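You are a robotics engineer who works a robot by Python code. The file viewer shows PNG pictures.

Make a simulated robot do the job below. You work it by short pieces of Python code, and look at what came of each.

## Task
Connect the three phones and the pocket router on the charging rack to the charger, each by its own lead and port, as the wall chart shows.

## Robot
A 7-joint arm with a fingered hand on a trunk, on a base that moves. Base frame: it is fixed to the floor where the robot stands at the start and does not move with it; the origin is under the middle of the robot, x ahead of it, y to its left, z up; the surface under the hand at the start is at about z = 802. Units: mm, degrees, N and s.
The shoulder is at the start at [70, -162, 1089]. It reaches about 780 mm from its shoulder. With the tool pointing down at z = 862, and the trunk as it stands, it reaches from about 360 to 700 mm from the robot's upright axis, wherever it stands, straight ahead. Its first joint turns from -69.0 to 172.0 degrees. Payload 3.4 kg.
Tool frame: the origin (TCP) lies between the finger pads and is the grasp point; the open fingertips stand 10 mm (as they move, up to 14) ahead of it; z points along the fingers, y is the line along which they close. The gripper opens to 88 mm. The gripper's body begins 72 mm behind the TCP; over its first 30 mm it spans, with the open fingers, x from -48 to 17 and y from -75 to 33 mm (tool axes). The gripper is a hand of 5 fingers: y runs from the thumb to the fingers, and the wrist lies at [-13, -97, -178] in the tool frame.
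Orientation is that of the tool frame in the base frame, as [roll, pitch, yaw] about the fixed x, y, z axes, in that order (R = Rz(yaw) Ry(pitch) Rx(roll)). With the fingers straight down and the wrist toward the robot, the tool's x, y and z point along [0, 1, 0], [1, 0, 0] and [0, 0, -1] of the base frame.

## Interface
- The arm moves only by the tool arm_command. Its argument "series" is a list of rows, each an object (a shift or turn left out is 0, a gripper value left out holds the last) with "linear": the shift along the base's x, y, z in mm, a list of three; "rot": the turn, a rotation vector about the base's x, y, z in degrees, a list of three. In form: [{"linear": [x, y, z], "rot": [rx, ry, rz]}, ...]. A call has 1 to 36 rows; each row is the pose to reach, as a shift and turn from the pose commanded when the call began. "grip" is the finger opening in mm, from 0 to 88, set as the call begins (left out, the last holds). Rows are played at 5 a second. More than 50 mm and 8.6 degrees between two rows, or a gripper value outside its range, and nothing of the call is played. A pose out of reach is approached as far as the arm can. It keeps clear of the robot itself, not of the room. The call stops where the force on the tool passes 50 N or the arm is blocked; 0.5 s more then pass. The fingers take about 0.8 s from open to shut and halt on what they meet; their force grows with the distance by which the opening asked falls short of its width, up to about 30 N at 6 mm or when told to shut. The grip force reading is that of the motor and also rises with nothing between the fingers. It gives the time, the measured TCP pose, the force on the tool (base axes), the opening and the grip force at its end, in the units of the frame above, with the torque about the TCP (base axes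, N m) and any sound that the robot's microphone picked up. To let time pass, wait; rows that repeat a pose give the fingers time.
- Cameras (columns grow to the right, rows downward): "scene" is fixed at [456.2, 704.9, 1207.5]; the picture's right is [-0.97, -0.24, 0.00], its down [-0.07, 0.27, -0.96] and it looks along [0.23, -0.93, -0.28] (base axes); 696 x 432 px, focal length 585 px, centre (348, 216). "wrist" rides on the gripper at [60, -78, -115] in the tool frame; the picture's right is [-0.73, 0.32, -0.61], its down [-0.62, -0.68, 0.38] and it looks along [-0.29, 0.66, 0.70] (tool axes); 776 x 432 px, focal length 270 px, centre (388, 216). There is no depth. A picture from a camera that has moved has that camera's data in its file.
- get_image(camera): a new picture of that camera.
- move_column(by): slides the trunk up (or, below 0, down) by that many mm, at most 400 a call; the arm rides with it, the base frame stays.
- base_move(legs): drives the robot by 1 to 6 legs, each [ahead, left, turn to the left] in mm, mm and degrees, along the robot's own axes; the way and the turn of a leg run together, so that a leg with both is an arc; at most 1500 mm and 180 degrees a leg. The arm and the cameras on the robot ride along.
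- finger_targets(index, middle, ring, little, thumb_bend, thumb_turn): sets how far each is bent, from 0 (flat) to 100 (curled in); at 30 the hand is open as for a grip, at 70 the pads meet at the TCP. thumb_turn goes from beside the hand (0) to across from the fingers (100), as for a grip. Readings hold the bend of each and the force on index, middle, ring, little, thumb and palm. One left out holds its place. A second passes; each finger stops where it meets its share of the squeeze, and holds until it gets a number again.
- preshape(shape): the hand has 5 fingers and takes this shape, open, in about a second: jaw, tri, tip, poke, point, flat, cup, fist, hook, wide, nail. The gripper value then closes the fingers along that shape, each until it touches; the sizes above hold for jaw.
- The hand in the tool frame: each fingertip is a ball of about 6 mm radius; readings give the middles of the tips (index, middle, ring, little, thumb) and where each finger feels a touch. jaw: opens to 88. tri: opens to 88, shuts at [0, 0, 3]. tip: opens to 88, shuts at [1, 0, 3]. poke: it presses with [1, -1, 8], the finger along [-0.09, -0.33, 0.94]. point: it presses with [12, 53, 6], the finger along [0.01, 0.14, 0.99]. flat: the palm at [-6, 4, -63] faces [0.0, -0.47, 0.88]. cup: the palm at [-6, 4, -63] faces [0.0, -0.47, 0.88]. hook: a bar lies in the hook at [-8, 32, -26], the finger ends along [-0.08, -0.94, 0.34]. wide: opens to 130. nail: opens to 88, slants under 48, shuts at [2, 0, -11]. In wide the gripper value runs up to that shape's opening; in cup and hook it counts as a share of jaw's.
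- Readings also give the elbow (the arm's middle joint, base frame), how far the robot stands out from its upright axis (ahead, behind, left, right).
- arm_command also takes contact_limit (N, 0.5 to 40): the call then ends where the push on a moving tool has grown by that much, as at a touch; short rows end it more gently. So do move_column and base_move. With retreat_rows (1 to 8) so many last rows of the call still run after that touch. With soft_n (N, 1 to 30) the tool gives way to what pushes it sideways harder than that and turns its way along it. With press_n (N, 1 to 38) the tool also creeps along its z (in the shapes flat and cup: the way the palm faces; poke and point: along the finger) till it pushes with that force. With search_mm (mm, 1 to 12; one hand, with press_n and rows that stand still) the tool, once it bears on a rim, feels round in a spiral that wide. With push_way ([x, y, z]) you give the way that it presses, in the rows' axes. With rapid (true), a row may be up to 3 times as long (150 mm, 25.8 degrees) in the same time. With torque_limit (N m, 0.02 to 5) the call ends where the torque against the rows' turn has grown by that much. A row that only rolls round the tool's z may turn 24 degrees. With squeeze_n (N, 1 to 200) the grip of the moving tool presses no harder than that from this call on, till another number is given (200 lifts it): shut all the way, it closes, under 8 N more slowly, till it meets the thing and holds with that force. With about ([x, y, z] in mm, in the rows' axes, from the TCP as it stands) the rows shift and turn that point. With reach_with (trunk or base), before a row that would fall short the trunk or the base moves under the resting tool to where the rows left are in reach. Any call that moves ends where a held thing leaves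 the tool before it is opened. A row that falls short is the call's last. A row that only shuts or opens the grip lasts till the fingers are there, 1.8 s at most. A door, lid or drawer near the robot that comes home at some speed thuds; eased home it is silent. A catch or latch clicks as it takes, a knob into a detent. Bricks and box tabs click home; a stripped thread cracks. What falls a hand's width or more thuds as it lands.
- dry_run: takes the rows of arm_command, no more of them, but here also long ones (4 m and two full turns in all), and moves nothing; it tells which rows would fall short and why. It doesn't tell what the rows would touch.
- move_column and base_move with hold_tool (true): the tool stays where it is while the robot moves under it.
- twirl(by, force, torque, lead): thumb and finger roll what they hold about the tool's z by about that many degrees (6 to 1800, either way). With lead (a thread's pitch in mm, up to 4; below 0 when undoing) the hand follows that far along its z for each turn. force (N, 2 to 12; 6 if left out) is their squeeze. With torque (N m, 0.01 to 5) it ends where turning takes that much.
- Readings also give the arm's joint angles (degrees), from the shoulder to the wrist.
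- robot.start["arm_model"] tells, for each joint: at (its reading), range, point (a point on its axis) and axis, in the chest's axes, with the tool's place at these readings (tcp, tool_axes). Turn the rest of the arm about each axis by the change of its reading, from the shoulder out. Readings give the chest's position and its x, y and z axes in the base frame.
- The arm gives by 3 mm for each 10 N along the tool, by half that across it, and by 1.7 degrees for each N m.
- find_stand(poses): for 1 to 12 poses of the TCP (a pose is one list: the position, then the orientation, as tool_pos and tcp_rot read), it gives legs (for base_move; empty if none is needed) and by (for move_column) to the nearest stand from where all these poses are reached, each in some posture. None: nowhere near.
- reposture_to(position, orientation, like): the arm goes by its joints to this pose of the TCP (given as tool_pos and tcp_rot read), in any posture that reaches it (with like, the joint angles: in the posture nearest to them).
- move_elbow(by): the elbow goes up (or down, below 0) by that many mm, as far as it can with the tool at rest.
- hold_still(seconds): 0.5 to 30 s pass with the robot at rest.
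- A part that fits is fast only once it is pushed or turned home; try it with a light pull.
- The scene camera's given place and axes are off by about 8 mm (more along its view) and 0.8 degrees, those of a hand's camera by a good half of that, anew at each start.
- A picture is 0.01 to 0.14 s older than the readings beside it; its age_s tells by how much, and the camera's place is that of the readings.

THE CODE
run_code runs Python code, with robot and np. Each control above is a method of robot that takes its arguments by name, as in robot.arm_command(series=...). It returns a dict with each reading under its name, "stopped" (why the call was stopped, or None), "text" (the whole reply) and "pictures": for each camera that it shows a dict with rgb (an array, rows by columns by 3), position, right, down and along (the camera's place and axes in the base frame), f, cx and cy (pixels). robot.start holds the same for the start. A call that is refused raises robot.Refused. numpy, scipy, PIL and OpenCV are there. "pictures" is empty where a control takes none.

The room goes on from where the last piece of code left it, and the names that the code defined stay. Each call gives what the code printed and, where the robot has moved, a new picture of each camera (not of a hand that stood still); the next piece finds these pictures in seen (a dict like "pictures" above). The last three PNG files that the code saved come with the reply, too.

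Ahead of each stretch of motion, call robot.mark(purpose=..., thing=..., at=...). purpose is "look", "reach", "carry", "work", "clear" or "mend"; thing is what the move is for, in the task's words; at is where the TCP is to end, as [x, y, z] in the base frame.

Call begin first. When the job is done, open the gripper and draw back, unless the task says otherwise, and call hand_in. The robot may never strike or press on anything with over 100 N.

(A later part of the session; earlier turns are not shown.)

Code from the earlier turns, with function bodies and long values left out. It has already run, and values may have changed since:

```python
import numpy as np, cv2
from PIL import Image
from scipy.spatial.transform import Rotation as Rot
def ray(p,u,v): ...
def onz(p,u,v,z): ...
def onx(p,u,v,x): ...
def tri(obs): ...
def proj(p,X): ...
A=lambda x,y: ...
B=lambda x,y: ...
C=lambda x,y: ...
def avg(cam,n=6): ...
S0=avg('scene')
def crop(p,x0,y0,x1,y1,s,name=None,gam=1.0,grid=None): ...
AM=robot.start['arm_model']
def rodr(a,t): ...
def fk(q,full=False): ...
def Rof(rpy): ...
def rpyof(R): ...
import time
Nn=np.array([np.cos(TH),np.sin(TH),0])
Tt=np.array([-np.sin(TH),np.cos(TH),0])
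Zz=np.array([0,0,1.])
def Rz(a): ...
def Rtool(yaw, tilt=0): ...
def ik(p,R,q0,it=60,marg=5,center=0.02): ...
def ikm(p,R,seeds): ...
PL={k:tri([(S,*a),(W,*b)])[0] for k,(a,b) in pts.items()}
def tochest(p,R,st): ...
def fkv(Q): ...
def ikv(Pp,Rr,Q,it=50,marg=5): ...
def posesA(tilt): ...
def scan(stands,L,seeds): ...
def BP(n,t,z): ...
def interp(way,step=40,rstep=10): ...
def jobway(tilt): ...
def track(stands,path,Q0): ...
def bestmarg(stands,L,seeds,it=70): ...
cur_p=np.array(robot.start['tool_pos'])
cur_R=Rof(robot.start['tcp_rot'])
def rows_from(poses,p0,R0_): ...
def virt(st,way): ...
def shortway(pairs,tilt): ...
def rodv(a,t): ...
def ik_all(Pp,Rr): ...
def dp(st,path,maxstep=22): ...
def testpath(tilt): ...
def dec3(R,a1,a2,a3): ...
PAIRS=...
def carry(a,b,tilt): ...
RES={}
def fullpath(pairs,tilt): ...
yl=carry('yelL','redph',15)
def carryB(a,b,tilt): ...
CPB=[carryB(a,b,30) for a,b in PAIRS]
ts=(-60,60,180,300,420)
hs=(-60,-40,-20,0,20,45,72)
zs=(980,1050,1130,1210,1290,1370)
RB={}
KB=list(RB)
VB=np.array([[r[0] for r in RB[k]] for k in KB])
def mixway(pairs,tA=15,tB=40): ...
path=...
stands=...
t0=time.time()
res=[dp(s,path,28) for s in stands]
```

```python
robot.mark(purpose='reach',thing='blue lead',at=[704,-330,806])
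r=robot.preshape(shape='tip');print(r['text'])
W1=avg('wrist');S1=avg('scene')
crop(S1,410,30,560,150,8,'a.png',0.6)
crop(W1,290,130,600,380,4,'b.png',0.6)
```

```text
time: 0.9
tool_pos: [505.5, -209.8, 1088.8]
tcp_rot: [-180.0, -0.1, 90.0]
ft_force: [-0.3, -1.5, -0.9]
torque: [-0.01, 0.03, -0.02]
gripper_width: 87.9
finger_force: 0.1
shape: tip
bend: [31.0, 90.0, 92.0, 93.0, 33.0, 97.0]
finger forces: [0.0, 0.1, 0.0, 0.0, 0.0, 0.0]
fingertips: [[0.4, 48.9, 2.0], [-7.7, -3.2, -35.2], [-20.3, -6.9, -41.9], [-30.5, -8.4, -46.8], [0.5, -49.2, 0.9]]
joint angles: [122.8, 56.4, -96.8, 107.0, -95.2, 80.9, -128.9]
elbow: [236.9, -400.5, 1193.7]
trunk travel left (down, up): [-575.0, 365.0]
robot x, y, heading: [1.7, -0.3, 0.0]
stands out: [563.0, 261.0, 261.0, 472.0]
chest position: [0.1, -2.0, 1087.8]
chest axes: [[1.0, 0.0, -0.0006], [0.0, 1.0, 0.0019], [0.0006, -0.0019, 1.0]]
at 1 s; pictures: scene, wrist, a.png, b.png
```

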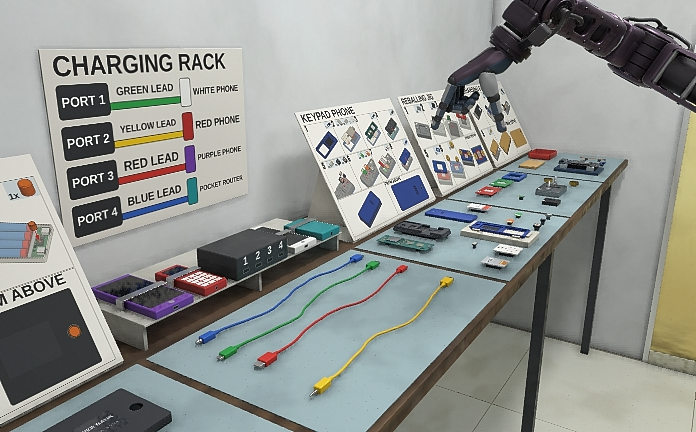

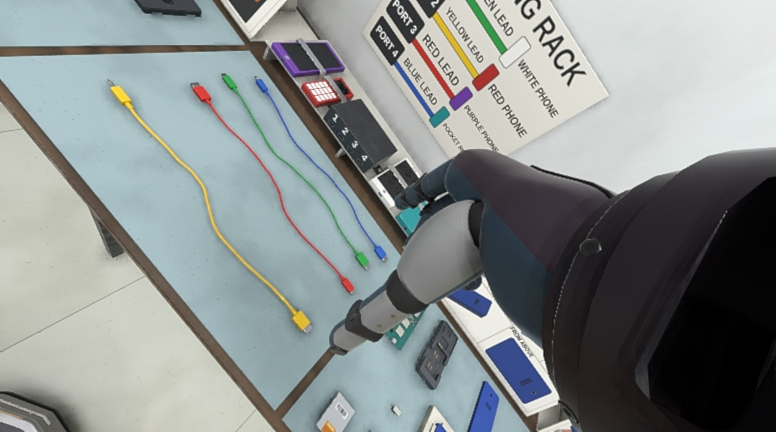

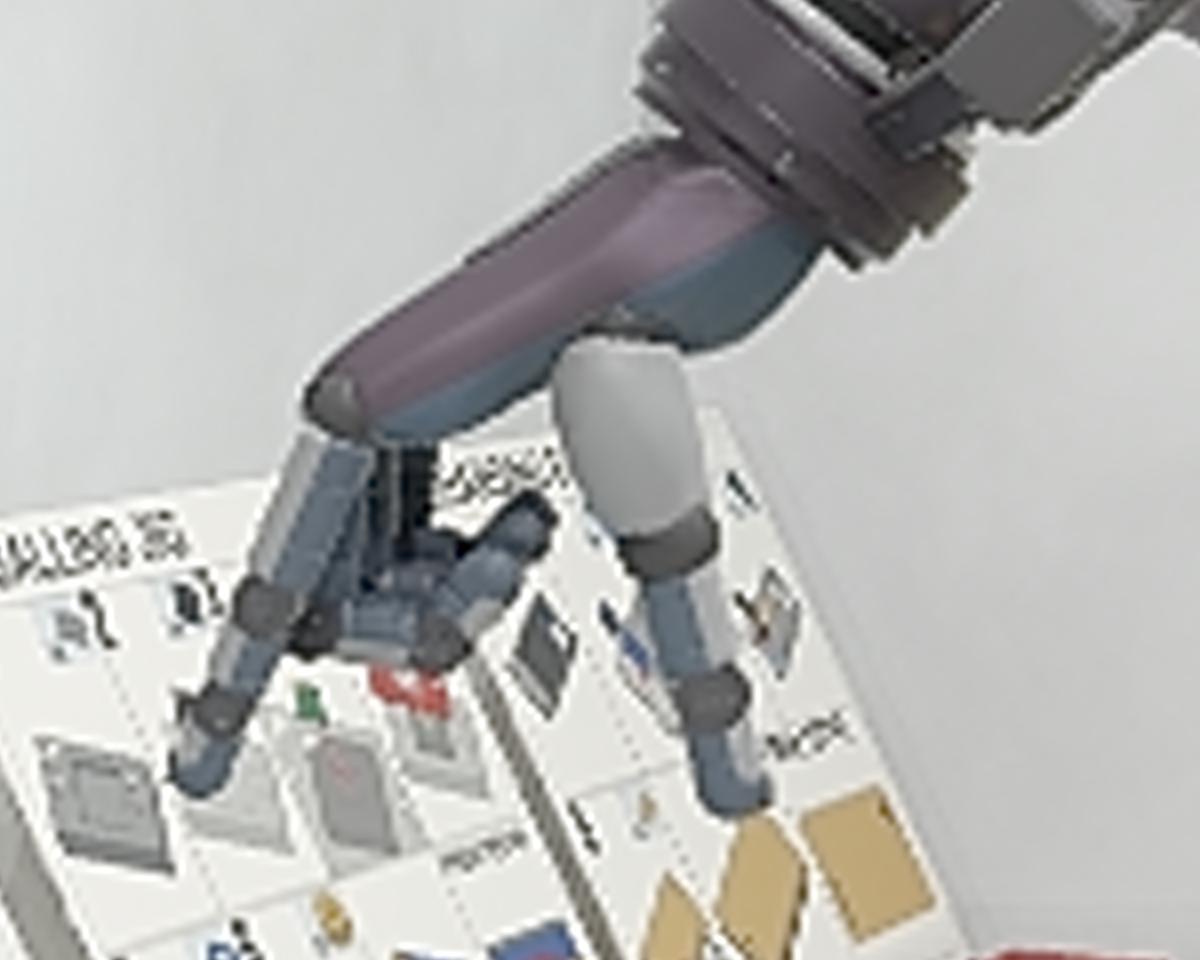

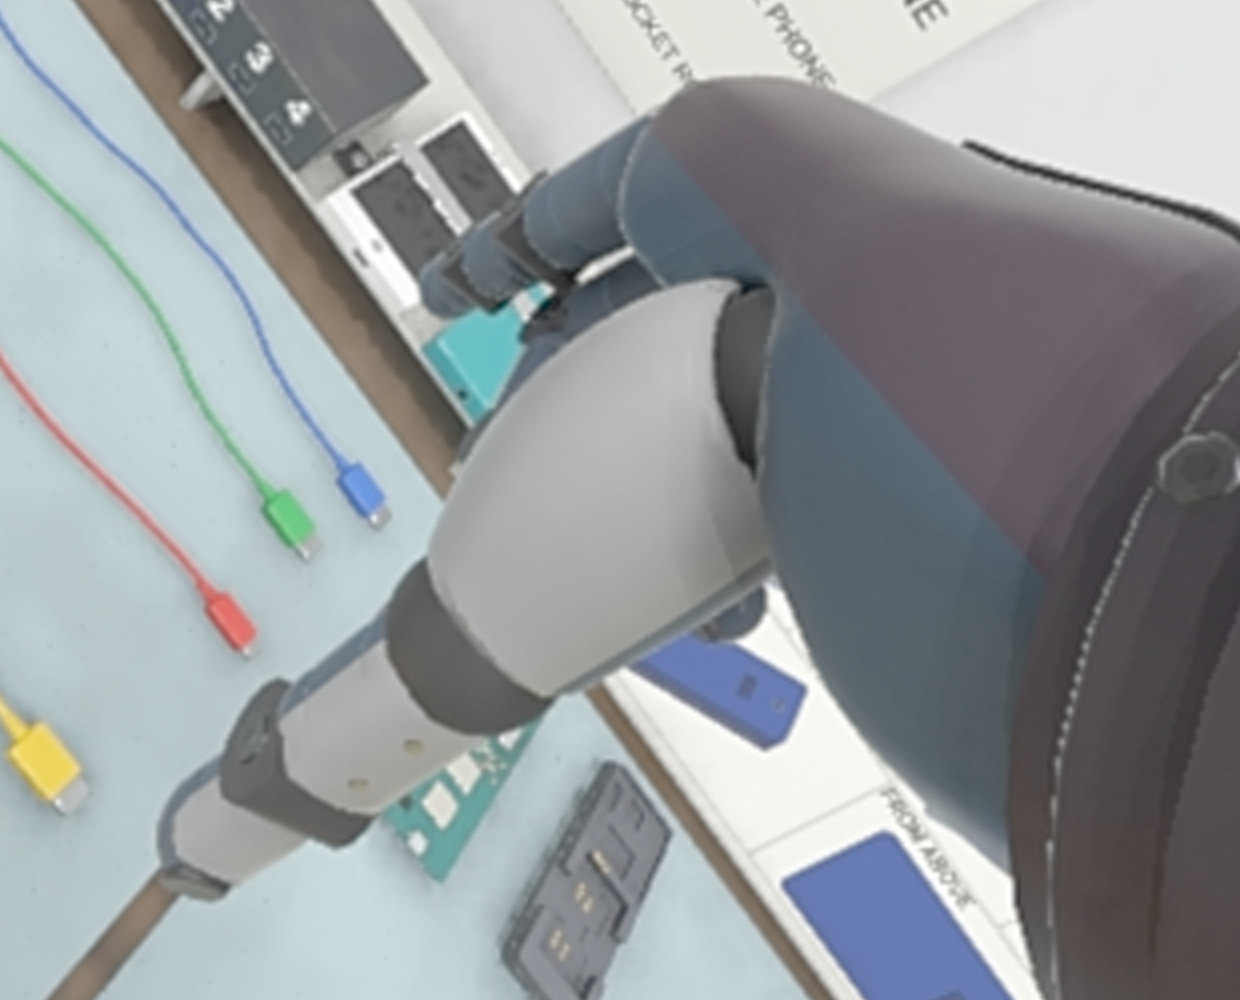

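```python
RNG_true=np.array(AM['range']);RNG=RNG_true.copy();RNG[1,0]=-12
path=interp(mixway([('blueR','p4'),('blueL','router'),('redL','p3'),('redR','purple'),('yelR','p2'),('yelL','redph')],25,30),45,9);print(len(path))
stands=[(n,t,h,z) for n in (170,205,240,270) for t in(180,240,300,360,420) for h in(-15,0,15,30,45) for z in (1250,1290,1330,1370,1410)]
t0=time.time();res=[dp(s,path,28) for s in stands];print(time.time()-t0)
for i in np.argsort([-r[0] for r in res])[:20]:
    v,q=res[i];print(stands[i],round(v,1),*( (q.min(0).round(),q.max(0).round()) if q is not None else ()))
```

```text
157
32.339112758636475
(205, 180, 45, 1410) 7.8 [ -53.   -4.  -90.   35.  -43.  -69. -144.] [ 19.  78.  75. 102. 153.  72. 130.]
(170, 180, 45, 1370) 7.8 [ -54.   -4.  -49.   39.  -62.  -73. -139.] [ 24.  71.  86. 109. 118.  10. 134.]
(270, 300, 30, 1410) 6.6 [ -51.   -5. -102.   32.  -80.  -67. -102.] [ 12.  79.  53. 106. 151.  74. 146.]
(205, 240, 45, 1370) 6.4 [ -56.   -5. -111.   38.  -93.  -75. -146.] [ 13.  87.  90. 113. 123.  12. 162.]
(170, 240, 45, 1330) 6.2 [ -56.   -6.   19.   38.  -57.  -74. -141.] [ 33.  47. 103. 119. 124. -25. 115.]
(270, 360, 15, 1370) 5.6 [ -43.   -6.  -64.   42.  -79.  -67. -134.] [  5.  81.  61. 114. 150.  75. 122.]
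(240, 240, 30, 1410) 5.3 [ -54.   -5.  -90.   42.  -42.  -69. -142.] [ 15.  77.  59. 105. 152.  76. 126.]
(240, 180, 45, 1410) 5.3 [ -58.   -7.  -65.   49.  -48.  -73. -139.] [ 14.  78.  67. 105. 153.  76. 135.]
(270, 420, 15, 1330) 5.0 [ -52.   -5.    4.   32.  -40.  -76. -155.] [  7.  58.  88. 120. 136. -15. 106.]
(205, 180, 45, 1370) 4.8 [ -57.   -7.  -67.   55.  -47.  -73. -131.] [ 20.  85.  82. 112. 156.  76. 117.]
(240, 300, 30, 1370) 4.8 [ -56.   -7. -107.   45.  -36.  -70. -145.] [ 21.  86.  79. 114. 152.  76. 113.]
(270, 300, 15, 1410) 4.7 [ -42.   -7.  -81.   41.  -87.  -68. -135.] [ 19.  70.  50. 106. 152.  75. 124.]
(170, 240, 30, 1330) 4.6 [ -54.   -7.  -37.   48.  -60.  -76. -131.] [ 30.  78.  84. 118. 115.  26. 121.]
(270, 420, 0, 1330) 4.6 [ -44.   -7. -120.   35.  -46.  -76. -130.] [ 66.  79.  72. 121.  93.  54. 134.]
(240, 240, 15, 1410) 4.6 [ -46.   -7. -136.   40.  -65.  -71.  -67.] [ 59.  66.  45. 102. 157.  76. 130.]
(170, 180, 45, 1330) 4.5 [ -55.   -6.   11.   55.  -65.  -76. -125.] [ 38.  44.  95. 119. 110. -21. 120.]
(270, 360, 0, 1370) 4.2 [ -44.   -7. -142.   42.  -39.  -70.  -95.] [ 73.  72.  48. 113. 154.  77. 108.]
(240, 360, 30, 1330) 4.1 [ -54.   -6.   18.   38.  -43.  -77. -151.] [ 11.  51.  86. 121. 134. -16. 107.]
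(205, 360, 30, 1290) 3.8 [ -53.   -8.   25.   37.  -49.  -76. -145.] [ 46.  56. 105. 127. 131. -27.  95.]
(240, 300, 15, 1370) 3.8 [ -48.   -8. -132.   49.  -42.  -70. -139.] [ 62.  77.  62. 113. 153.  77. 111.]
at 1 s; pictures: none, as the robot has not moved
```

```python
RNG=RNG_true.copy();RNG[1,0]=-15
def keyposes(tA=25,tB=30):
    L={}
    for a,b in PAIRS:
        y,tl=(-19,tA) if a.endswith('L') else (161,-tB);v=PL[a];s=PL[b]
        L[a]=(np.r_[v[:2],830],Rtool(72,tl));L[b]=(s-12*Nn,Rtool(y,tl));L[b+'_pre']=(s-80*Nn,Rtool(y,tl))
    return L
def show(st,L):
    print(st)
    for k,(p,R) in L.items():
        a,b=tochest(p,R,st);Q,m=ik_all(a[None],b[None]);Q=Q[0];m=m[0]
        s=''
        for sg in(-1,1):
            mm=np.where((Q[:,5]*sg>0),m,-999);j=mm.argmax();s+=' | %4d %s'%(mm[j],' '.join('%4d'%x for x in Q[j]))
        print('%11s'%k,s)
show((240,360,-10,1300),keyposes())
```

```text
(240, 360, -10, 1300)
      blueR  |   48   48   61  -98   65    9  -32   71 |   -5   63    7  123   65  169   35   43
         p4  |   32   38   53  -59   49  131  -46 -133 |   40   58   55 -103   49   -9   40   29
     p4_pre  |   40   14   61  -38   72  120  -40 -124 |   50   43   68  -85   72  -22   30   34
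      blueL  |   58   44   43  -83   79   21  -22   89 |   19   18   31  -35   79 -144   36 -139
     router  |   26   25   13   37   62  -31  -54   77 |   22   68   53 -124   62 -139   47  -17
 router_pre  |   21   14    6   43   81  -25  -58   68 |   14   23    0   58   81  148   51 -127
     greenR  |   40   50   66 -105   79    2  -40   82 |  -10   72   11  140   79  174   43   17
         p1  |   45   38   51  -63   65  118  -34 -114 |   53   54   53  -93   65  -31   25   49
     p1_pre  |   54   26   60  -57   84  109  -25 -104 |   59   45   63  -86   84  -45   16   59
     greenL  |   50   46   47  -94   92    1  -30  113 |   10    3   19  -13   92 -153   47 -152
      white  |   19   22    4   31   71  -37  -59   83 |   20   68   49 -119   71 -142   60  -12
  white_pre  |   15    9    2   30   89  -31  -65   80 |   15    9    2   30   89  148   65  -99
       redL  |   41   47   52 -102  102  -11  -36  127 |   10   -8   14   -3  102 -153   51 -161
         p3  |   11   20   -1   17   76  -43  -69   95 |   13   76   35 -133   76 -132   66    0
     p3_pre  |    7    8   -7   20   94  -42  -70   89 |    7    8   -7   20   94  137   70  -90
       redR  |   40  -11   61  -22   86    0  -40   47 |   -6   -1   11   41   86 -170   47  136
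     purple  |   55   54   40  -90   72   96  -15  -77 |   55   54   40  -90   72  -83   15  102
 purple_pre  |   53   49   48  -91   90   48  -14  -30 |   43   27   43  -55   90 -120   30  120
       yelR  |   35  -28   20   29  101    9  -41  -14 |    3   58   77 -134  101  160   54  -71
         p2  |   42   36   52  -58   61  120  -38 -120 |   50   56   54  -96   61  -22   29   41
     p2_pre  |   50   21   61  -50   81  113  -30 -112 |   59   39   65  -78   81  -42   21   53
       yelL  |   27   43   53 -113  116  -24  -52  137 |   10   58   46 -134  116  153   58  -28
      redph  |    4   22  -10    6   69  -53  -75  110 |    9   76   16 -135   69 -121   71    4
  redph_pre  |    3   78   19 -139   88   54  -77 -159 |    3   78   19 -139   88 -125   77   20
at 1 s; pictures: none, as the robot has not moved
```

```python
L=keyposes();names=list(L)
def natm(st):
    X=[tochest(p,R,st) for p,R in L.values()];Q,m=ik_all(np.array([x[0] for x in X]),np.array([x[1] for x in X]))
    m=np.where((Q[...,5]<0)&(np.abs(Q[...,2])<100),m,-99).max(1)
    return m
stands=[(n,t,h,z) for n in (200,240,270) for t in(240,280,320,360,400,440,480) for h in(-30,-15,0,15,30,45) for z in (1230,1270,1310,1350,1390,1430)]
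Mn=np.array([natm(s) for s in stands])
for i in np.argsort(-Mn.min(1))[:16]:
    o=np.argsort(Mn[i])[:4];print(stands[i],[(names[j],int(Mn[i,j])) for j in o])
show(stands[np.argmax(Mn.min(1))],L)
```

```text
(270, 280, 30, 1430) [('redph_pre', 10), ('redph', 15), ('p3_pre', 17), ('p4', 17)]
(240, 240, 30, 1430) [('redph_pre', 9), ('p3_pre', 15), ('redph', 17), ('p4', 21)]
(200, 240, 30, 1390) [('redph_pre', 9), ('p3_pre', 15), ('redph', 17), ('yelR', 21)]
(270, 280, 15, 1430) [('redph_pre', 9), ('redph', 14), ('p3_pre', 16), ('p3', 20)]
(270, 240, 45, 1430) [('redph_pre', 9), ('redph', 16), ('p3_pre', 17), ('p4', 18)]
(200, 240, 45, 1350) [('redph_pre', 8), ('yelR', 13), ('p3_pre', 16), ('redph', 17)]
(270, 320, 30, 1390) [('redph_pre', 8), ('redph', 13), ('p3_pre', 15), ('p3', 19)]
(240, 320, 15, 1390) [('redph_pre', 8), ('redph', 14), ('p3_pre', 16), ('p3', 21)]
(240, 280, 30, 1390) [('redph_pre', 8), ('p3_pre', 14), ('redph', 14), ('yelR', 20)]
(270, 400, 15, 1350) [('redph_pre', 8), ('redph', 12), ('p3_pre', 17), ('p4', 18)]
(270, 400, 0, 1350) [('redph_pre', 8), ('redph', 10), ('p3_pre', 16), ('p3', 19)]
(200, 320, 45, 1270) [('redph_pre', 8), ('yelR', 9), ('yelL', 10), ('p4_pre', 14)]
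(270, 240, 30, 1430) [('redph_pre', 8), ('p3_pre', 13), ('redph', 13), ('p3', 18)]
(270, 320, 15, 1390) [('redph_pre', 8), ('redph', 11), ('p3_pre', 15), ('p3', 18)]
(240, 240, 45, 1390) [('redph_pre', 7), ('yelR', 14), ('p3_pre', 15), ('redph', 16)]
(200, 280, 45, 1310) [('redph_pre', 7), ('yelR', 10), ('yelL', 15), ('redph', 17)]
(270, 280, 30, 1430)
      blueR  |   40  -15   54  -57   42  -22  -30  128 |   16  -27   38    2   42  147   19  -95
         p4  |   17  -11   32   50   31   89  -62 -154 |   29   -5   57  -72   31   46   50   -7
     p4_pre  |   25   -3   64  -93   55 -102  -54  146 |   38  -25   61  -50   55   51   42  -26
      blueL  |   51  -12   37  -19   64  -27  -12  120 |   31    3   50  -61   64  132   25   -8
     router  |   40  -15   25   45   48  -17  -40  120 |   25   15   19  113   48  138   20 -121
 router_pre  |   37   10   64 -109   65   20  -40 -131 |    7   -4    5   85   65  156   33 -101
     greenR  |   40  -25   55  -49   56  -22  -40  124 |   16  -36   33    8   56  147   26  -99
         p1  |   35  -17   28   30   54   96  -45 -136 |   52  -13   58  -42   54   28   27   -9
     p1_pre  |   40    0   66  -84   70  -95  -40  130 |   48  -17   63  -55   70   69   31  -45
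     greenL  |   47  -18   34  -17   74  -32  -19  121 |   26   -6   47  -51   74  137   32  -22
      white  |   31  -10   16   45   60  -27  -49  120 |   26   28   11  118   60  130   17 -124
  white_pre  |   28   19   63 -109   74   25  -52 -138 |   15  -12    1   60   74  148   46  -71
       redL  |   38  -27   31  -16   81  -43  -22  128 |   31  -20   42  -36   81  132   33  -30
         p3  |   21   41   55 -124   67   44  -53 -150 |   25   37   56 -117   67 -137   55   27
     p3_pre  |   18   39   56 -125   81   36  -62 -136 |   18   39   56 -125   81 -143   62   43
       redR  |   34  -30   54  -53   61  -26  -46  133 |   24  -41   22   22   61  139   21 -105
     purple  |   54   -8   39  -15   63  102  -12 -109 |   61   18   56  -79   63   88   18  -55
 purple_pre  |   62   -3   54  -54   78  -67  -17   85 |   51    0   56  -61   78  112   20  -90
       yelR  |   23  -40   48  -46   70  -34  -57  133 |   20  -43   46  -40   70  143   56  -49
         p2  |   30  -18   30   32   49   99  -48 -141 |   47  -16   57  -38   49   23   32   -5
     p2_pre  |   35   -2   66  -84   67  -99  -43  136 |   45  -19   63  -56   67   65   35  -39
       yelL  |   32  -33   27  -25   89  -57  -34  139 |   36  -27   35  -40   89  124   44  -30
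      redph  |   17   49   40 -127   60   57  -61 -154 |   19   49   40 -127   60 -122   61   25
  redph_pre  |   13   50   39 -133   75   53  -66 -138 |   13   50   39 -133   75 -126   66   41
at 1 s; pictures: none, as the robot has not moved
```

```python
crop(W1,0,330,160,432,8,'a.png',0.7)
crop(W1,60,180,160,280,10,'b.png',0.7)
for z in (50,150,250,350):
    print(z,[onz(W1,u,v,z).round() for u,v in [(0,391),(22,393),(45,408),(72,431)]])
print([ (onz(W1,u,v,0)@Nn,onz(W1,u,v,0)@Tt) for u,v in [(112,257),(123,254)]])
```

```text
50 [array([269.,  74.,  50.]), array([279.,  38.,  50.]), array([270., -22.,  50.]), array([ 250., -105.,   50.])]
150 [array([283.,  55., 150.]), array([292.,  22., 150.]), array([283., -33., 150.]), array([ 265., -109.,  150.])]
250 [array([297.,  35., 250.]), array([305.,   6., 250.]), array([297., -44., 250.]), array([ 281., -113.,  250.])]
350 [array([311.,  16., 350.]), array([318., -11., 350.]), array([311., -56., 350.]), array([ 296., -117.,  350.])]
[(np.float64(538.5832947168936), np.float64(354.45765166140643)), (np.float64(564.4435873210289), np.float64(348.80943610683005))]
at 1 s; pictures: a.png, b.png
```

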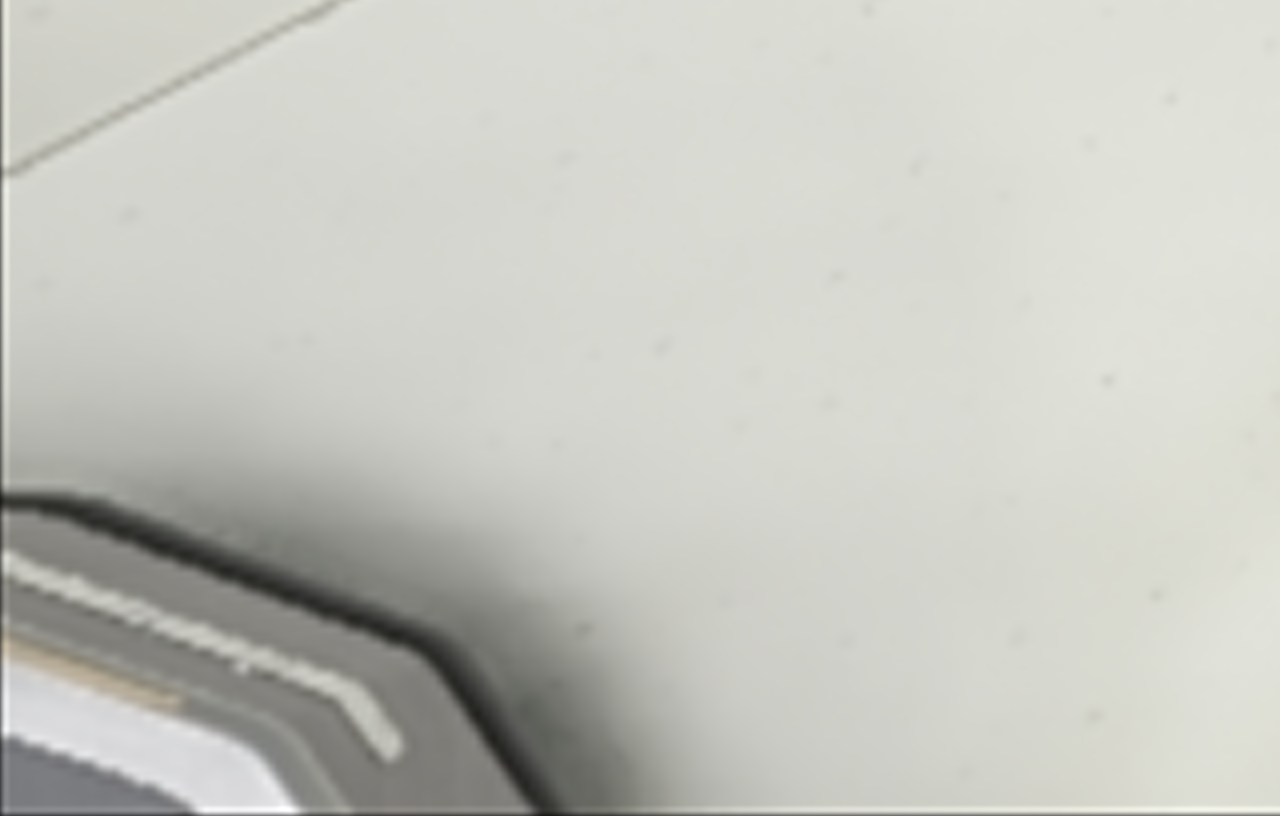

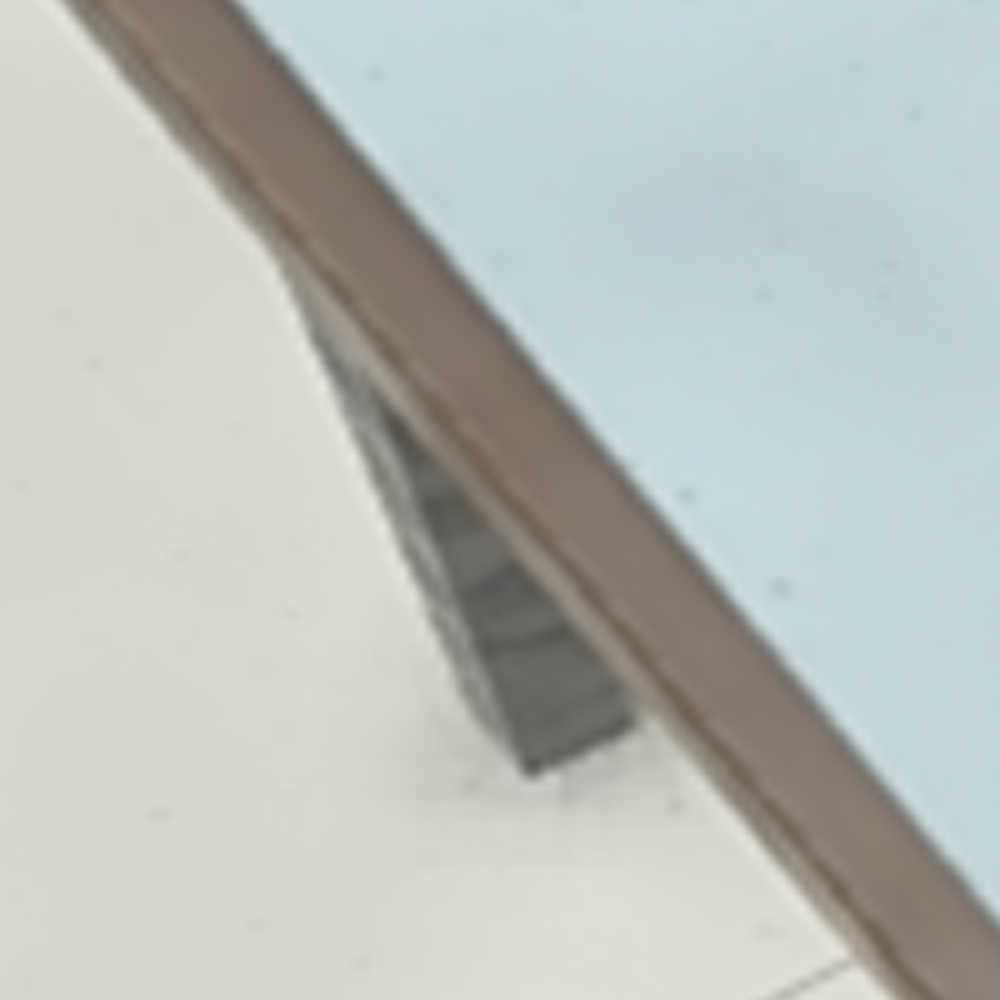

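```python
VIEWS=[]
def snap(tag,r=None,n=4):
    w=avg('wrist',n);w['tag']=tag
    if r is not None: w['tp']=np.array(r['tool_pos']);w['tR']=Rof(r['tcp_rot']);w['tips']=np.array(r['fingertips'])
    VIEWS.append(w);return w
W1['tag']='start';W1['tp']=np.array(r['tool_pos']);W1['tR']=Rof(r['tcp_rot']);W1['tips']=np.array(r['fingertips']);VIEWS.append(W1)
def brief(r,keys=('stopped','time','tool_pos','tcp_rot','ft_force','torque','gripper_width','finger_force','joint angles')):
    print({k:r.get(k) for k in keys})
robot.mark(purpose='reach',thing='blue lead',at=[704,-330,806])
r=robot.base_move(legs=[[358,109,27]]);print(r['text']);snap('base',r)
Image.fromarray(VIEWS[-1]['rgb'].astype(np.uint8)).save('a.png')
r=robot.move_column(by=320);print(r['text']);snap('col',r)
```

```text
time: 3.6
tool_pos: [866.2, 227.3, 1088.2]
tcp_rot: [-179.9, -0.2, 116.6]
ft_force: [-0.5, -1.0, 0.2]
torque: [0.04, 0.05, -0.03]
gripper_width: 87.9
finger_force: 0.1
shape: tip
bend: [31.0, 93.0, 95.0, 96.0, 30.0, 97.0]
finger forces: [0.0, 0.0, 0.1, 0.0, 0.1, 0.0]
fingertips: [[0.4, 48.9, 2.0], [-6.8, -2.8, -39.3], [-20.5, -5.3, -45.6], [-30.3, -7.1, -52.0], [0.5, -49.2, 0.9]]
joint angles: [122.8, 56.4, -96.8, 106.9, -95.2, 80.8, -129.0]
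elbow: [709.7, -67.3, 1191.6]
trunk travel left (down, up): [-575.0, 365.0]
robot x, y, heading: [319.4, 188.8, 26.8]
stands out: [563.0, 261.0, 261.0, 472.0]
chest position: [321.3, 185.7, 1088.7]
chest axes: [[0.8935, 0.4491, -0.001], [-0.4491, 0.8935, 0.0016], [0.0016, -0.001, 1.0]]
time: 8.0
tool_pos: [866.0, 224.9, 1407.4]
tcp_rot: [-179.9, -0.2, 116.6]
ft_force: [0.0, 0.7, 0.0]
torque: [0.02, -0.03, -0.02]
gripper_width: 87.9
finger_force: 0.0
shape: tip
bend: [31.0, 93.0, 95.0, 96.0, 30.0, 97.0]
finger forces: [0.0, 0.0, 0.1, 0.0, 0.1, 0.1]
fingertips: [[0.4, 48.9, 2.0], [-6.8, -2.8, -39.3], [-20.5, -5.3, -45.6], [-30.3, -7.1, -52.0], [0.5, -49.2, 0.9]]
joint angles: [122.6, 56.4, -96.4, 106.8, -95.3, 81.1, -129.0]
elbow: [709.0, -67.3, 1506.9]
trunk travel left (down, up): [-895.0, 45.0]
robot x, y, heading: [319.4, 188.9, 26.8]
stands out: [563.0, 261.0, 261.0, 473.0]
chest position: [321.6, 185.1, 1407.1]
chest axes: [[0.8935, 0.4491, -0.0007], [-0.4491, 0.8935, 0.002], [0.0015, -0.0015, 1.0]]
at 8 s; pictures: scene, wrist, a.png
```

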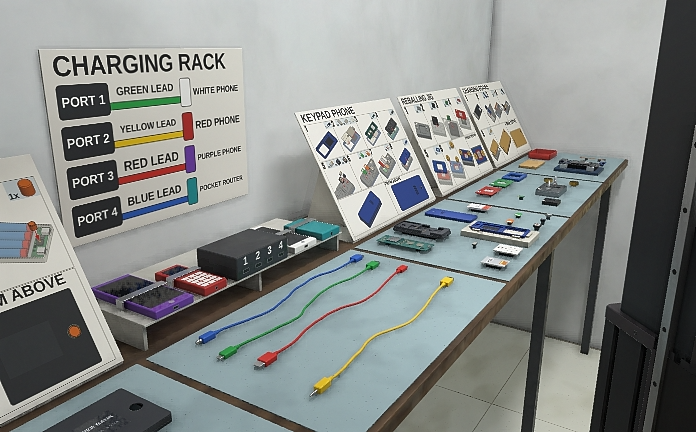

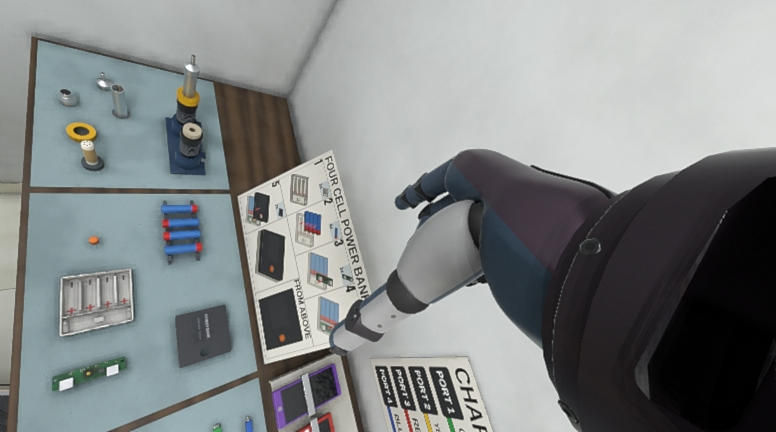

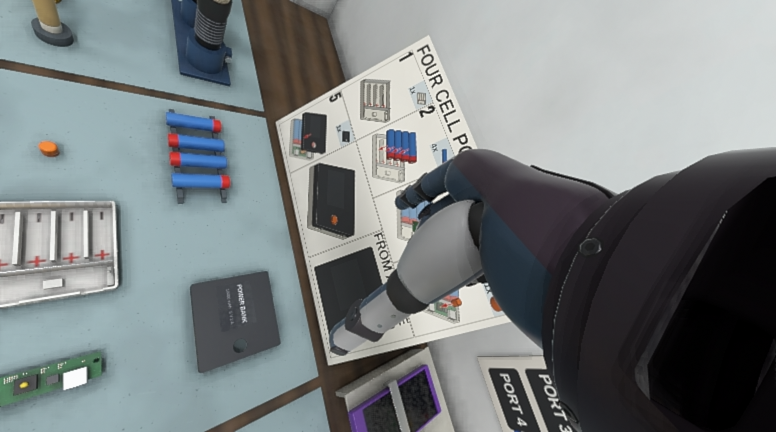

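```python
def setstate(r):
    global cur_p,cur_R,cur_q,chest_p,chest_R,last
    last=r;cur_p=np.array(r['tool_pos']);cur_R=Rof(r['tcp_rot']);cur_q=np.array(r['joint angles']);chest_p=np.array(r['chest position']);chest_R=np.array(r['chest axes']).T
setstate(r)
ST=(chest_p@Nn,chest_p@Tt,26.7,chest_p[2]);print(ST)
def bc(p): return np.array([p@Nn,p@Tt,p[2]])
path=interp(mixway([('blueR','p4'),('blueL','router'),('greenR','p1'),('greenL','white'),('redL','p3'),('redR','purple'),('yelR','p2'),('yelL','redph')],25,30),30,6)
def track1(q0,path,k0=0.03):
    # local follower: least joint motion plus a mild push away from the joint ends
    q=np.array(q0,float);out=[]
    for p,R in path:
        a,b=tochest(p,R,ST)
        for k in range(10):
            pp,RR,pts,axs=fk(q,True)
            e=np.r_[(a-pp)/200,Rot.from_matrix(b@RR.T).as_rotvec()];J=np.vstack([np.cross(axs,pp-pts).T/200,axs.T])
            x=(q-RNG.mean(1))/((RNG[:,1]-RNG[:,0])/2);g=-np.clip(x**3,-1,1)*k0
            dq=np.degrees(g+J.T@np.linalg.solve(J@J.T+2e-3*np.eye(6),e-J@g));m=np.abs(dq).max()
            q=np.clip(q+dq*min(1,6/m),RNG[:,0],RNG[:,1])
        out.append(np.r_[q,np.linalg.norm(e)])
    return np.array(out)
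for q0 in ([-15,54,-57,50,-22,-30,128],[-27,38,2,50,147,19,-95],[-20,40,-20,50,-160,30,-100]):
    for k0 in (0.02,0.1):
        o=track1(q0,[path[0]]*3+path,k0)[3:];print(q0,k0,'bad',np.where(o[:,7]>0.03)[0][:40],len(path),o[0,:7].round(),o[:,:7].min(0).round(),o[:,:7].max(0).round())
```

```text
(np.float64(246.24779561373117), np.float64(277.57988607854514), 26.7, np.float64(1407.1))
[-15, 54, -57, 50, -22, -30, 128] 0.02 bad [] 304 [-15.  61. -54.  52. -14. -32. 116.] [ -51.  -14.  -85.   36. -131.  -70.    5.] [ 15.  78.  58. 106.   9.  30. 172.]
[-15, 54, -57, 50, -22, -30, 128] 0.1 bad [] 304 [-20.  58. -40.  52. -16. -31. 107.] [ -51.  -11.  -98.   36. -121.  -68.   -5.] [ 17.  78.  77. 106.  32.  29. 170.]
[-27, 38, 2, 50, 147, 19, -95] 0.02 bad [3] 304 [-28.  49. -10.  52. 163.  27. -98.] [-51. -14. -57.  36. -58. -69. -98.] [ 15.  74.  79. 106. 164.  44. 126.]
[-27, 38, 2, 50, 147, 19, -95] 0.1 bad [  3  51  52  53  54  55  56  57  58  59  65  66  67  68  69  70  71  72  73  74  75  76  77  78  79 132 133 190 191 192 193 194 195 196 197 198] 304 [-26.  54. -23.  52. 163.  29. -85.] [ -52.  -11.  -87.   36.  -61.  -68. -170.] [ 23.  76.  77. 106. 164.  63. 125.]
[-20, 40, -20, 50, -160, 30, -100] 0.02 bad [ 0  1  2  3  4  5  6  7  8  9 10 11 12 13 14 15 16 17 18 19 20 21 22 23 45 46 47 48 49 50 51 52 53 54 55 56 57 58 59 60] 304 [ -26.   54.  -23.   56. -164.   32.  -88.] [ -51.  -15.  -52.   38. -164.  -43. -172.] [  65.   68.  138.  123. -143.   56.  -72.]
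[-20, 40, -20, 50, -160, 30, -100] 0.1 bad [ 0  1  2  3  4  5  6  7  8  9 10 11 12 13 14 15 16 17 18 19 20 21 22 23 24 25 26 45 46 47 48 49 50 51 52 53 54 55 56 57] 304 [ -24.   56.  -29.   56. -164.   32.  -83.] [ -51.  -15. -113.   44. -164.  -29. -172.] [  65.   84.  138.  122. -146.   69.  -51.]
at 8 s; pictures: none, as the robot has not moved
```

```python
p1=BP(715,-10,920);R1=Rtool(72,-30)
q1=track1([-15,54,-57,50,-22,-30,128],[(p1,R1)]*6,0.1)[-1];print(q1)
def w_of(x): return chest_R@x+chest_p
for s in np.linspace(0,1,13):
    q=cur_q+(q1[:7]-cur_q)*s;pp,RR,pts,axs=fk(q,True)
    print(round(s,2),'tcp',bc(w_of(pp)).round(),'wrist',bc(w_of(pts[5])).round(),'elbow',bc(w_of(pts[3])).round())
r=robot.dry_run(series=rows_from([(BP(680,300,1150),Rtool(95,-10)),(p1,R1)],cur_p,cur_R));print(r['text'])
```

```text
[-16.4   80.82 -62.68  98.94  -4.4  -61.95 119.51   0.  ]
0.0 tcp [ 749.  490. 1408.] wrist [ 689.  413. 1586.] elbow [ 696.  161. 1509.]
0.08 tcp [ 719.  527. 1355.] wrist [ 717.  419. 1527.] elbow [ 707.  163. 1472.]
0.17 tcp [ 699.  554. 1320.] wrist [ 738.  418. 1466.] elbow [ 712.  159. 1436.]
0.25 tcp [ 698.  569. 1291.] wrist [ 752.  409. 1403.] elbow [ 712.  149. 1402.]
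0.33 tcp [ 716.  572. 1257.] wrist [ 757.  392. 1341.] elbow [ 706.  136. 1372.]
0.42 tcp [ 747.  556. 1210.] wrist [ 756.  367. 1283.] elbow [ 697.  119. 1347.]
0.5 tcp [ 777.  519. 1149.] wrist [ 748.  335. 1229.] elbow [ 685.  100. 1328.]
0.58 tcp [ 798.  461. 1081.] wrist [ 733.  297. 1182.] elbow [ 672.   79. 1315.]
0.67 tcp [ 804.  384. 1014.] wrist [ 715.  255. 1143.] elbow [ 658.   59. 1309.]
0.75 tcp [794. 293. 959.] wrist [ 692.  209. 1113.] elbow [ 645.   39. 1308.]
0.83 tcp [772. 194. 922.] wrist [ 668.  162. 1093.] elbow [ 633.   22. 1312.]
0.92 tcp [744.  92. 908.] wrist [ 642.  114. 1082.] elbow [ 623.    8. 1321.]
1.0 tcp [714. -10. 919.] wrist [ 617.   67. 1079.] elbow [ 616.   -4. 1332.]
would fall short: row 1, 2 (row 1: joint 4, 6 at its end (1 is at the shoulder); short by 110.0 mm and 8.0 degrees; another posture of the arm reaches the last pose; with reach_with the robot looks for a place from which the rows are in reach)
fingertips at the last pose, as now bent (base frame): [[721.0, -250.0, 919.0], [676.0, -221.0, 958.0], [670.0, -228.0, 972.0], [668.0, -232.0, 981.0], [626.0, -220.0, 920.0]]
at 8 s; pictures: scene, wrist
```

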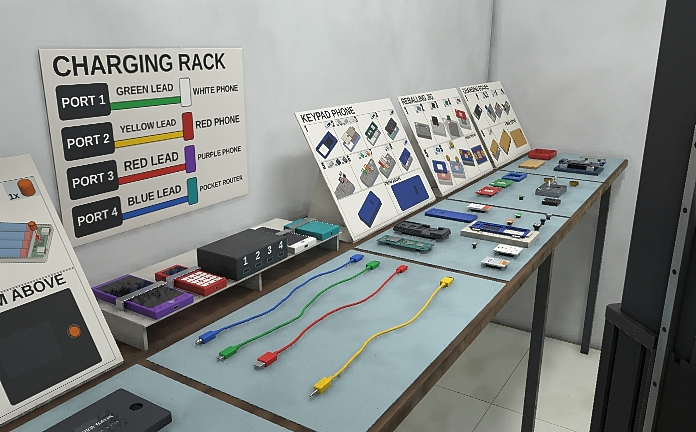

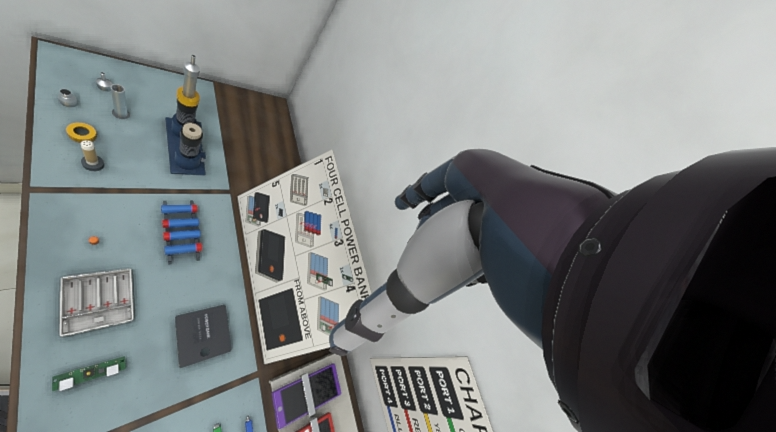

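```python
p1=BP(690,130,935);R1=Rtool(72,-30)
q1=track1([-25,54,-40,90,-22,-50,110],[(p1,R1)]*6,0.1)[-1];print(q1)
tt=[]
for s in np.linspace(0,1,21):
    q=cur_q+(q1[:7]-cur_q)*s;pp,RR,pts,axs=fk(q,True);tt.append(w_of(pp))
tt=np.array(tt);d=(p1-cur_p)/np.linalg.norm(p1-cur_p)
print('dev',np.linalg.norm(np.cross(tt-cur_p,d),axis=1).max(),'max n',(tt@Nn).max(),'min z',tt[:,2].min())
robot.mark(purpose='reach',thing='blue lead',at=[704,-330,806])
r=robot.reposture_to(position=[float(x) for x in p1],orientation=[float(x) for x in rpyof(R1)],like=[float(x) for x in q1[:7]]);print(r['text']);setstate(r);snap('v1',r)
```

```text
[-19.53  64.55 -37.55 113.79  -1.9  -81.    92.97   0.16]
dev 188.79220131685855 max n 794.454014090198 min z 925.0262706012405
time: 13.6
tool_pos: [694.9, -94.5, 933.5]
tcp_rot: [-179.9, 30.1, 72.3]
ft_force: [-0.1, 0.1, 0.0]
torque: [0.0, -0.03, 0.0]
gripper_width: 87.9
finger_force: 0.1
shape: tip
bend: [30.0, 93.0, 95.0, 96.0, 30.0, 97.0]
finger forces: [0.0, 0.1, 0.0, 0.0, 0.1, 0.0]
fingertips: [[0.4, 48.9, 2.0], [-6.8, -2.8, -39.3], [-20.5, -5.3, -45.6], [-30.3, -7.1, -52.0], [0.5, -49.2, 0.9]]
joint angles: [-33.7, 27.1, 6.7, 113.4, -20.4, -78.3, 48.4]
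elbow: [404.8, -113.4, 1165.7]
trunk travel left (down, up): [-895.0, 45.0]
robot x, y, heading: [319.4, 188.9, 26.8]
stands out: [267.0, 261.0, 261.0, 466.0]
chest position: [319.1, 184.6, 1409.0]
chest axes: [[0.8935, 0.4491, 0.0007], [-0.4491, 0.8935, 0.0018], [0.0002, -0.0019, 1.0]]
at 14 s; pictures: scene, wrist
```

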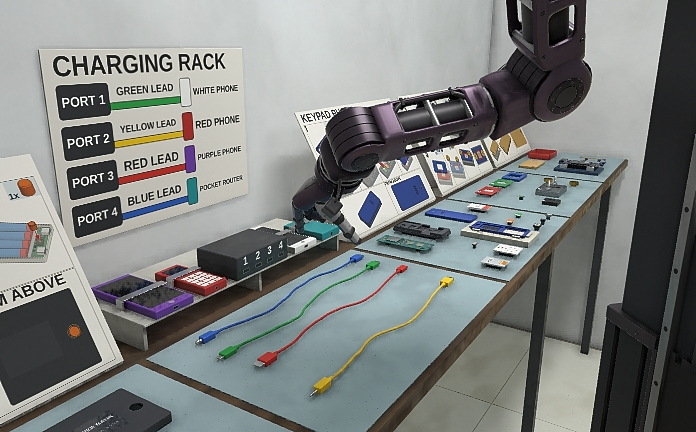

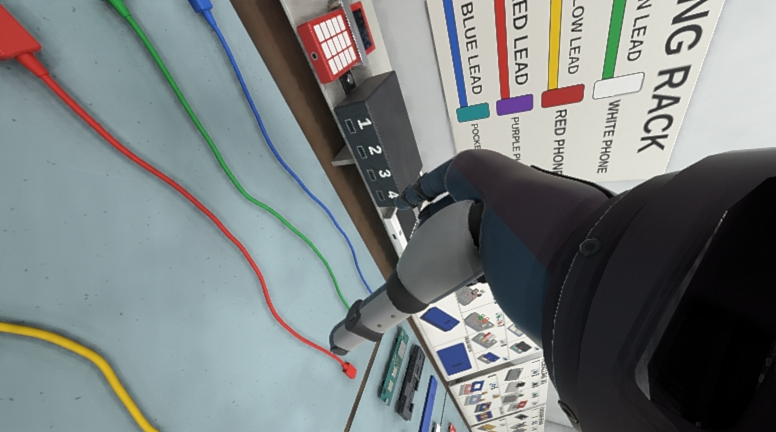

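```python
def dry(way):
    r=robot.dry_run(series=rows_from([(w[0],Rtool(w[1],w[2])) for w in way],cur_p,cur_R));print(r['text'].split('fingertips')[0])
def sway(pairs,tA=25,tB=30):
    way=[]
    for a,b in pairs:
        y,tl=(-19,tA) if a.endswith('L') else (161,-tB);v=PL[a];s=PL[b]
        way+=[(np.r_[v[:2],860],72,tl),(np.r_[v[:2],809],72,tl),(s-70*Nn+5*Zz,y,tl),(s-12*Nn,y,tl),(s-40*Nn+30*Zz,y,tl)]
    return way
dry(sway(PAIRS[:3]))
dry(sway(PAIRS[3:6]))
dry(sway(PAIRS[5:]))
```

```text
every row is in reach

every row is in reach

every row is in reach
at 14 s; pictures: scene, wrist
```

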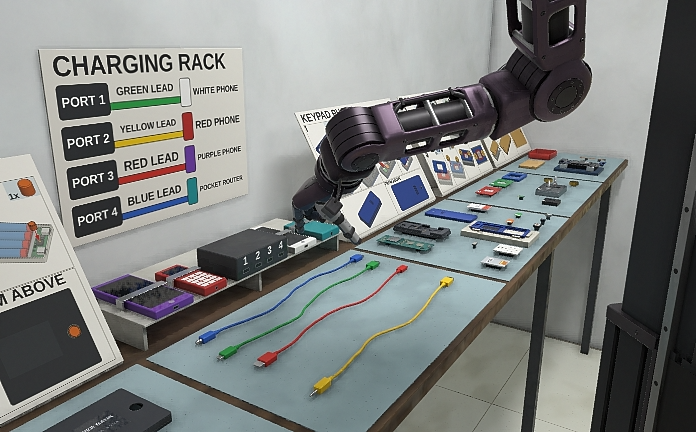

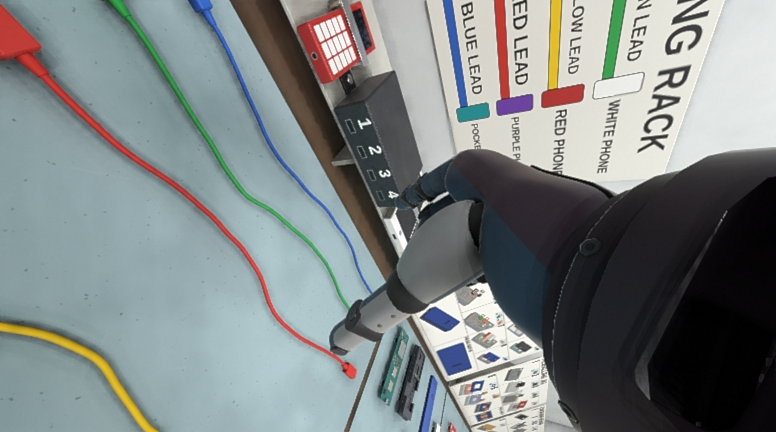

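```python
from scipy.interpolate import CubicSpline,PchipInterpolator
def plan(way,vmax=36,wmax=7.5,p0=None,R0_=None):
    # way: list of (p,R); smooth rows from the present pose through them
    p0=cur_p if p0 is None else p0;R0_=cur_R if R0_ is None else R0_
    X=[np.zeros(6)]+[np.r_[p-p0,np.degrees(Rot.from_matrix(R@R0_.T).as_rotvec())] for p,R in way];X=np.array(X)
    def cost(d): return np.maximum(np.linalg.norm(d[:,:3],axis=1)/vmax,np.linalg.norm(d[:,3:],axis=1)/wmax)
    u=np.r_[0,np.cumsum(cost(np.diff(X,axis=0))+1e-6)]
    f=PchipInterpolator(u,X,axis=0);uu=np.linspace(0,u[-1],400);Y=f(uu);s=np.r_[0,np.cumsum(cost(np.diff(Y,axis=0))+1e-9)];Ls=s[-1]
    N=max(2,int(np.ceil(Ls+1.5)))
    if N>36: raise ValueError('too long %d'%N)
    w=np.minimum(1,np.minimum(np.arange(N)+0.8,N-np.arange(N)-0.4)/2.0);c=np.cumsum(w)/w.sum()*Ls
    Z=f(np.interp(c,s,uu))
    return [{'linear':[float(x) for x in z[:3]],'rot':[float(x) for x in z[3:]]} for z in Z]
def go(way,vmax=36,wmax=7.5,quiet=False,**kw):
    rows=plan(way,vmax,wmax);r=robot.arm_command(series=rows,**kw);setstate(r)
    if not quiet:
        print(len(rows),'rows; err',(cur_p-way[-1][0]).round(1),np.degrees(Rot.from_matrix(cur_R@way[-1][1].T).as_rotvec()).round(1),'bench',bc(cur_p).round(1));brief(r)
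    return r
robot.mark(purpose='reach',thing='blue lead',at=[704,-330,806])
r=go([(BP(735,-20,895),Rtool(72,-30)),(BP(755,-85,865),Rtool(72,-30))],grip=34);print(r['fingertips']);snap('v2',r)
```

```text
9 rows; err [0.8 0.2 1.7] [ 0.3 -0.  -0.1] bench [755.7 -84.6 866.7]
{'stopped': None, 'time': 15.7, 'tool_pos': [689.8, -320.0, 866.7], 'tcp_rot': [-179.9, 29.7, 71.9], 'ft_force': [0.7, -0.2, 0.3], 'torque': [0.0, 0.02, 0.01], 'gripper_width': 33.5, 'finger_force': 0.1, 'joint angles': [-36.9, 37.0, 20.2, 68.0, -9.1, -31.5, 48.8]}
[[-0.4, 23.1, 2.8], [-6.8, -2.8, -39.3], [-20.5, -5.3, -45.6], [-31.5, -7.5, -51.4], [0.7, -24.6, 2.6]]
at 16 s; pictures: scene, wrist
```

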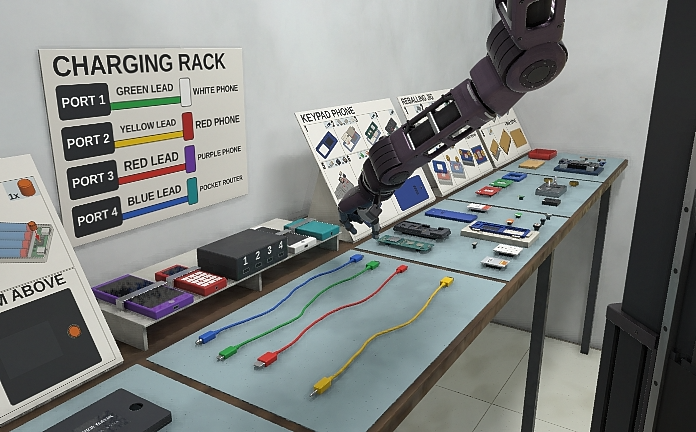

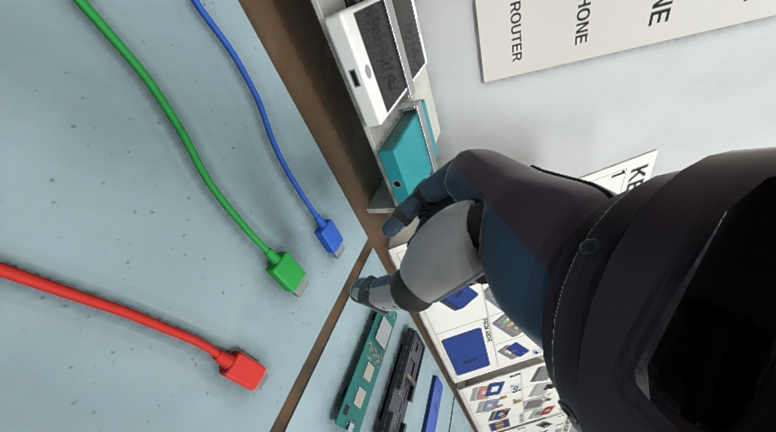

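```python
V={v['tag']:v for v in VIEWS};S0['tag']='S';V['S']=S0
for nm,o in {'redicon':[('S',188,126),('start',485,78),('v1',562,96)],'teal':[('S',192,191),('start',439,116),('v1',473,112)],'white':[('S',185,92),('start',515,52),('v1',619,86)]}.items():
    X,e=tri([(V[t],u,v) for t,u,v in o]);print(nm,bc(X),np.round(e,1))
def rect(p,O,U,Vv,a0,a1,b0,b1,res):
    a,b=np.meshgrid(np.arange(a0,a1,res),np.arange(b0,b1,res));X=O+a[...,None]*U+b[...,None]*Vv-np.array(p['position'])
    z=X@p['along'];zz=np.where(z>5,z,np.nan);u=p['cx']+p['f']*(X@p['right'])/zz-PXO;v=p['cy']+p['f']*(X@p['down'])/zz-PXO
    u=np.nan_to_num(u,nan=-99).astype(np.float32);v=np.nan_to_num(v,nan=-99).astype(np.float32)
    im=cv2.remap(np.asarray(p['rgb']).astype(np.float32),u,v,cv2.INTER_CUBIC,borderValue=0)
    return np.clip(im,0,255),u,v
PXO=0.5   # continuous picture coordinates: the middle of pixel (0,0) is (0.5,0.5)
ims=[rect(V[t],BP(0,0,802),-Tt,-Nn,-480,330,-900,-470,1.2)[0] for t in('S','start','v1','v2')]
Image.fromarray(np.vstack([np.hstack(ims[:2]),np.hstack(ims[2:])]).astype(np.uint8)).save('a.png')
ims=[rect(V[t],BP(962,0,0),-Tt,-Zz,-420,130,-1230,-880,1.2)[0] for t in('S','start','v1','v2','base','col')]
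Image.fromarray(np.vstack([np.hstack(ims[:3]),np.hstack(ims[3:])]).astype(np.uint8)).save('b.png')
```

```text
redicon [1039.2    64.35 1057.43] [7.9 1.3 9. ]
teal [1036.82   67.59  939.21] [4.9 3.6 7.1]
white [1040.95   63.68 1118.64] [8.  0.7 8.5]
at 16 s; pictures: a.png, b.png
```

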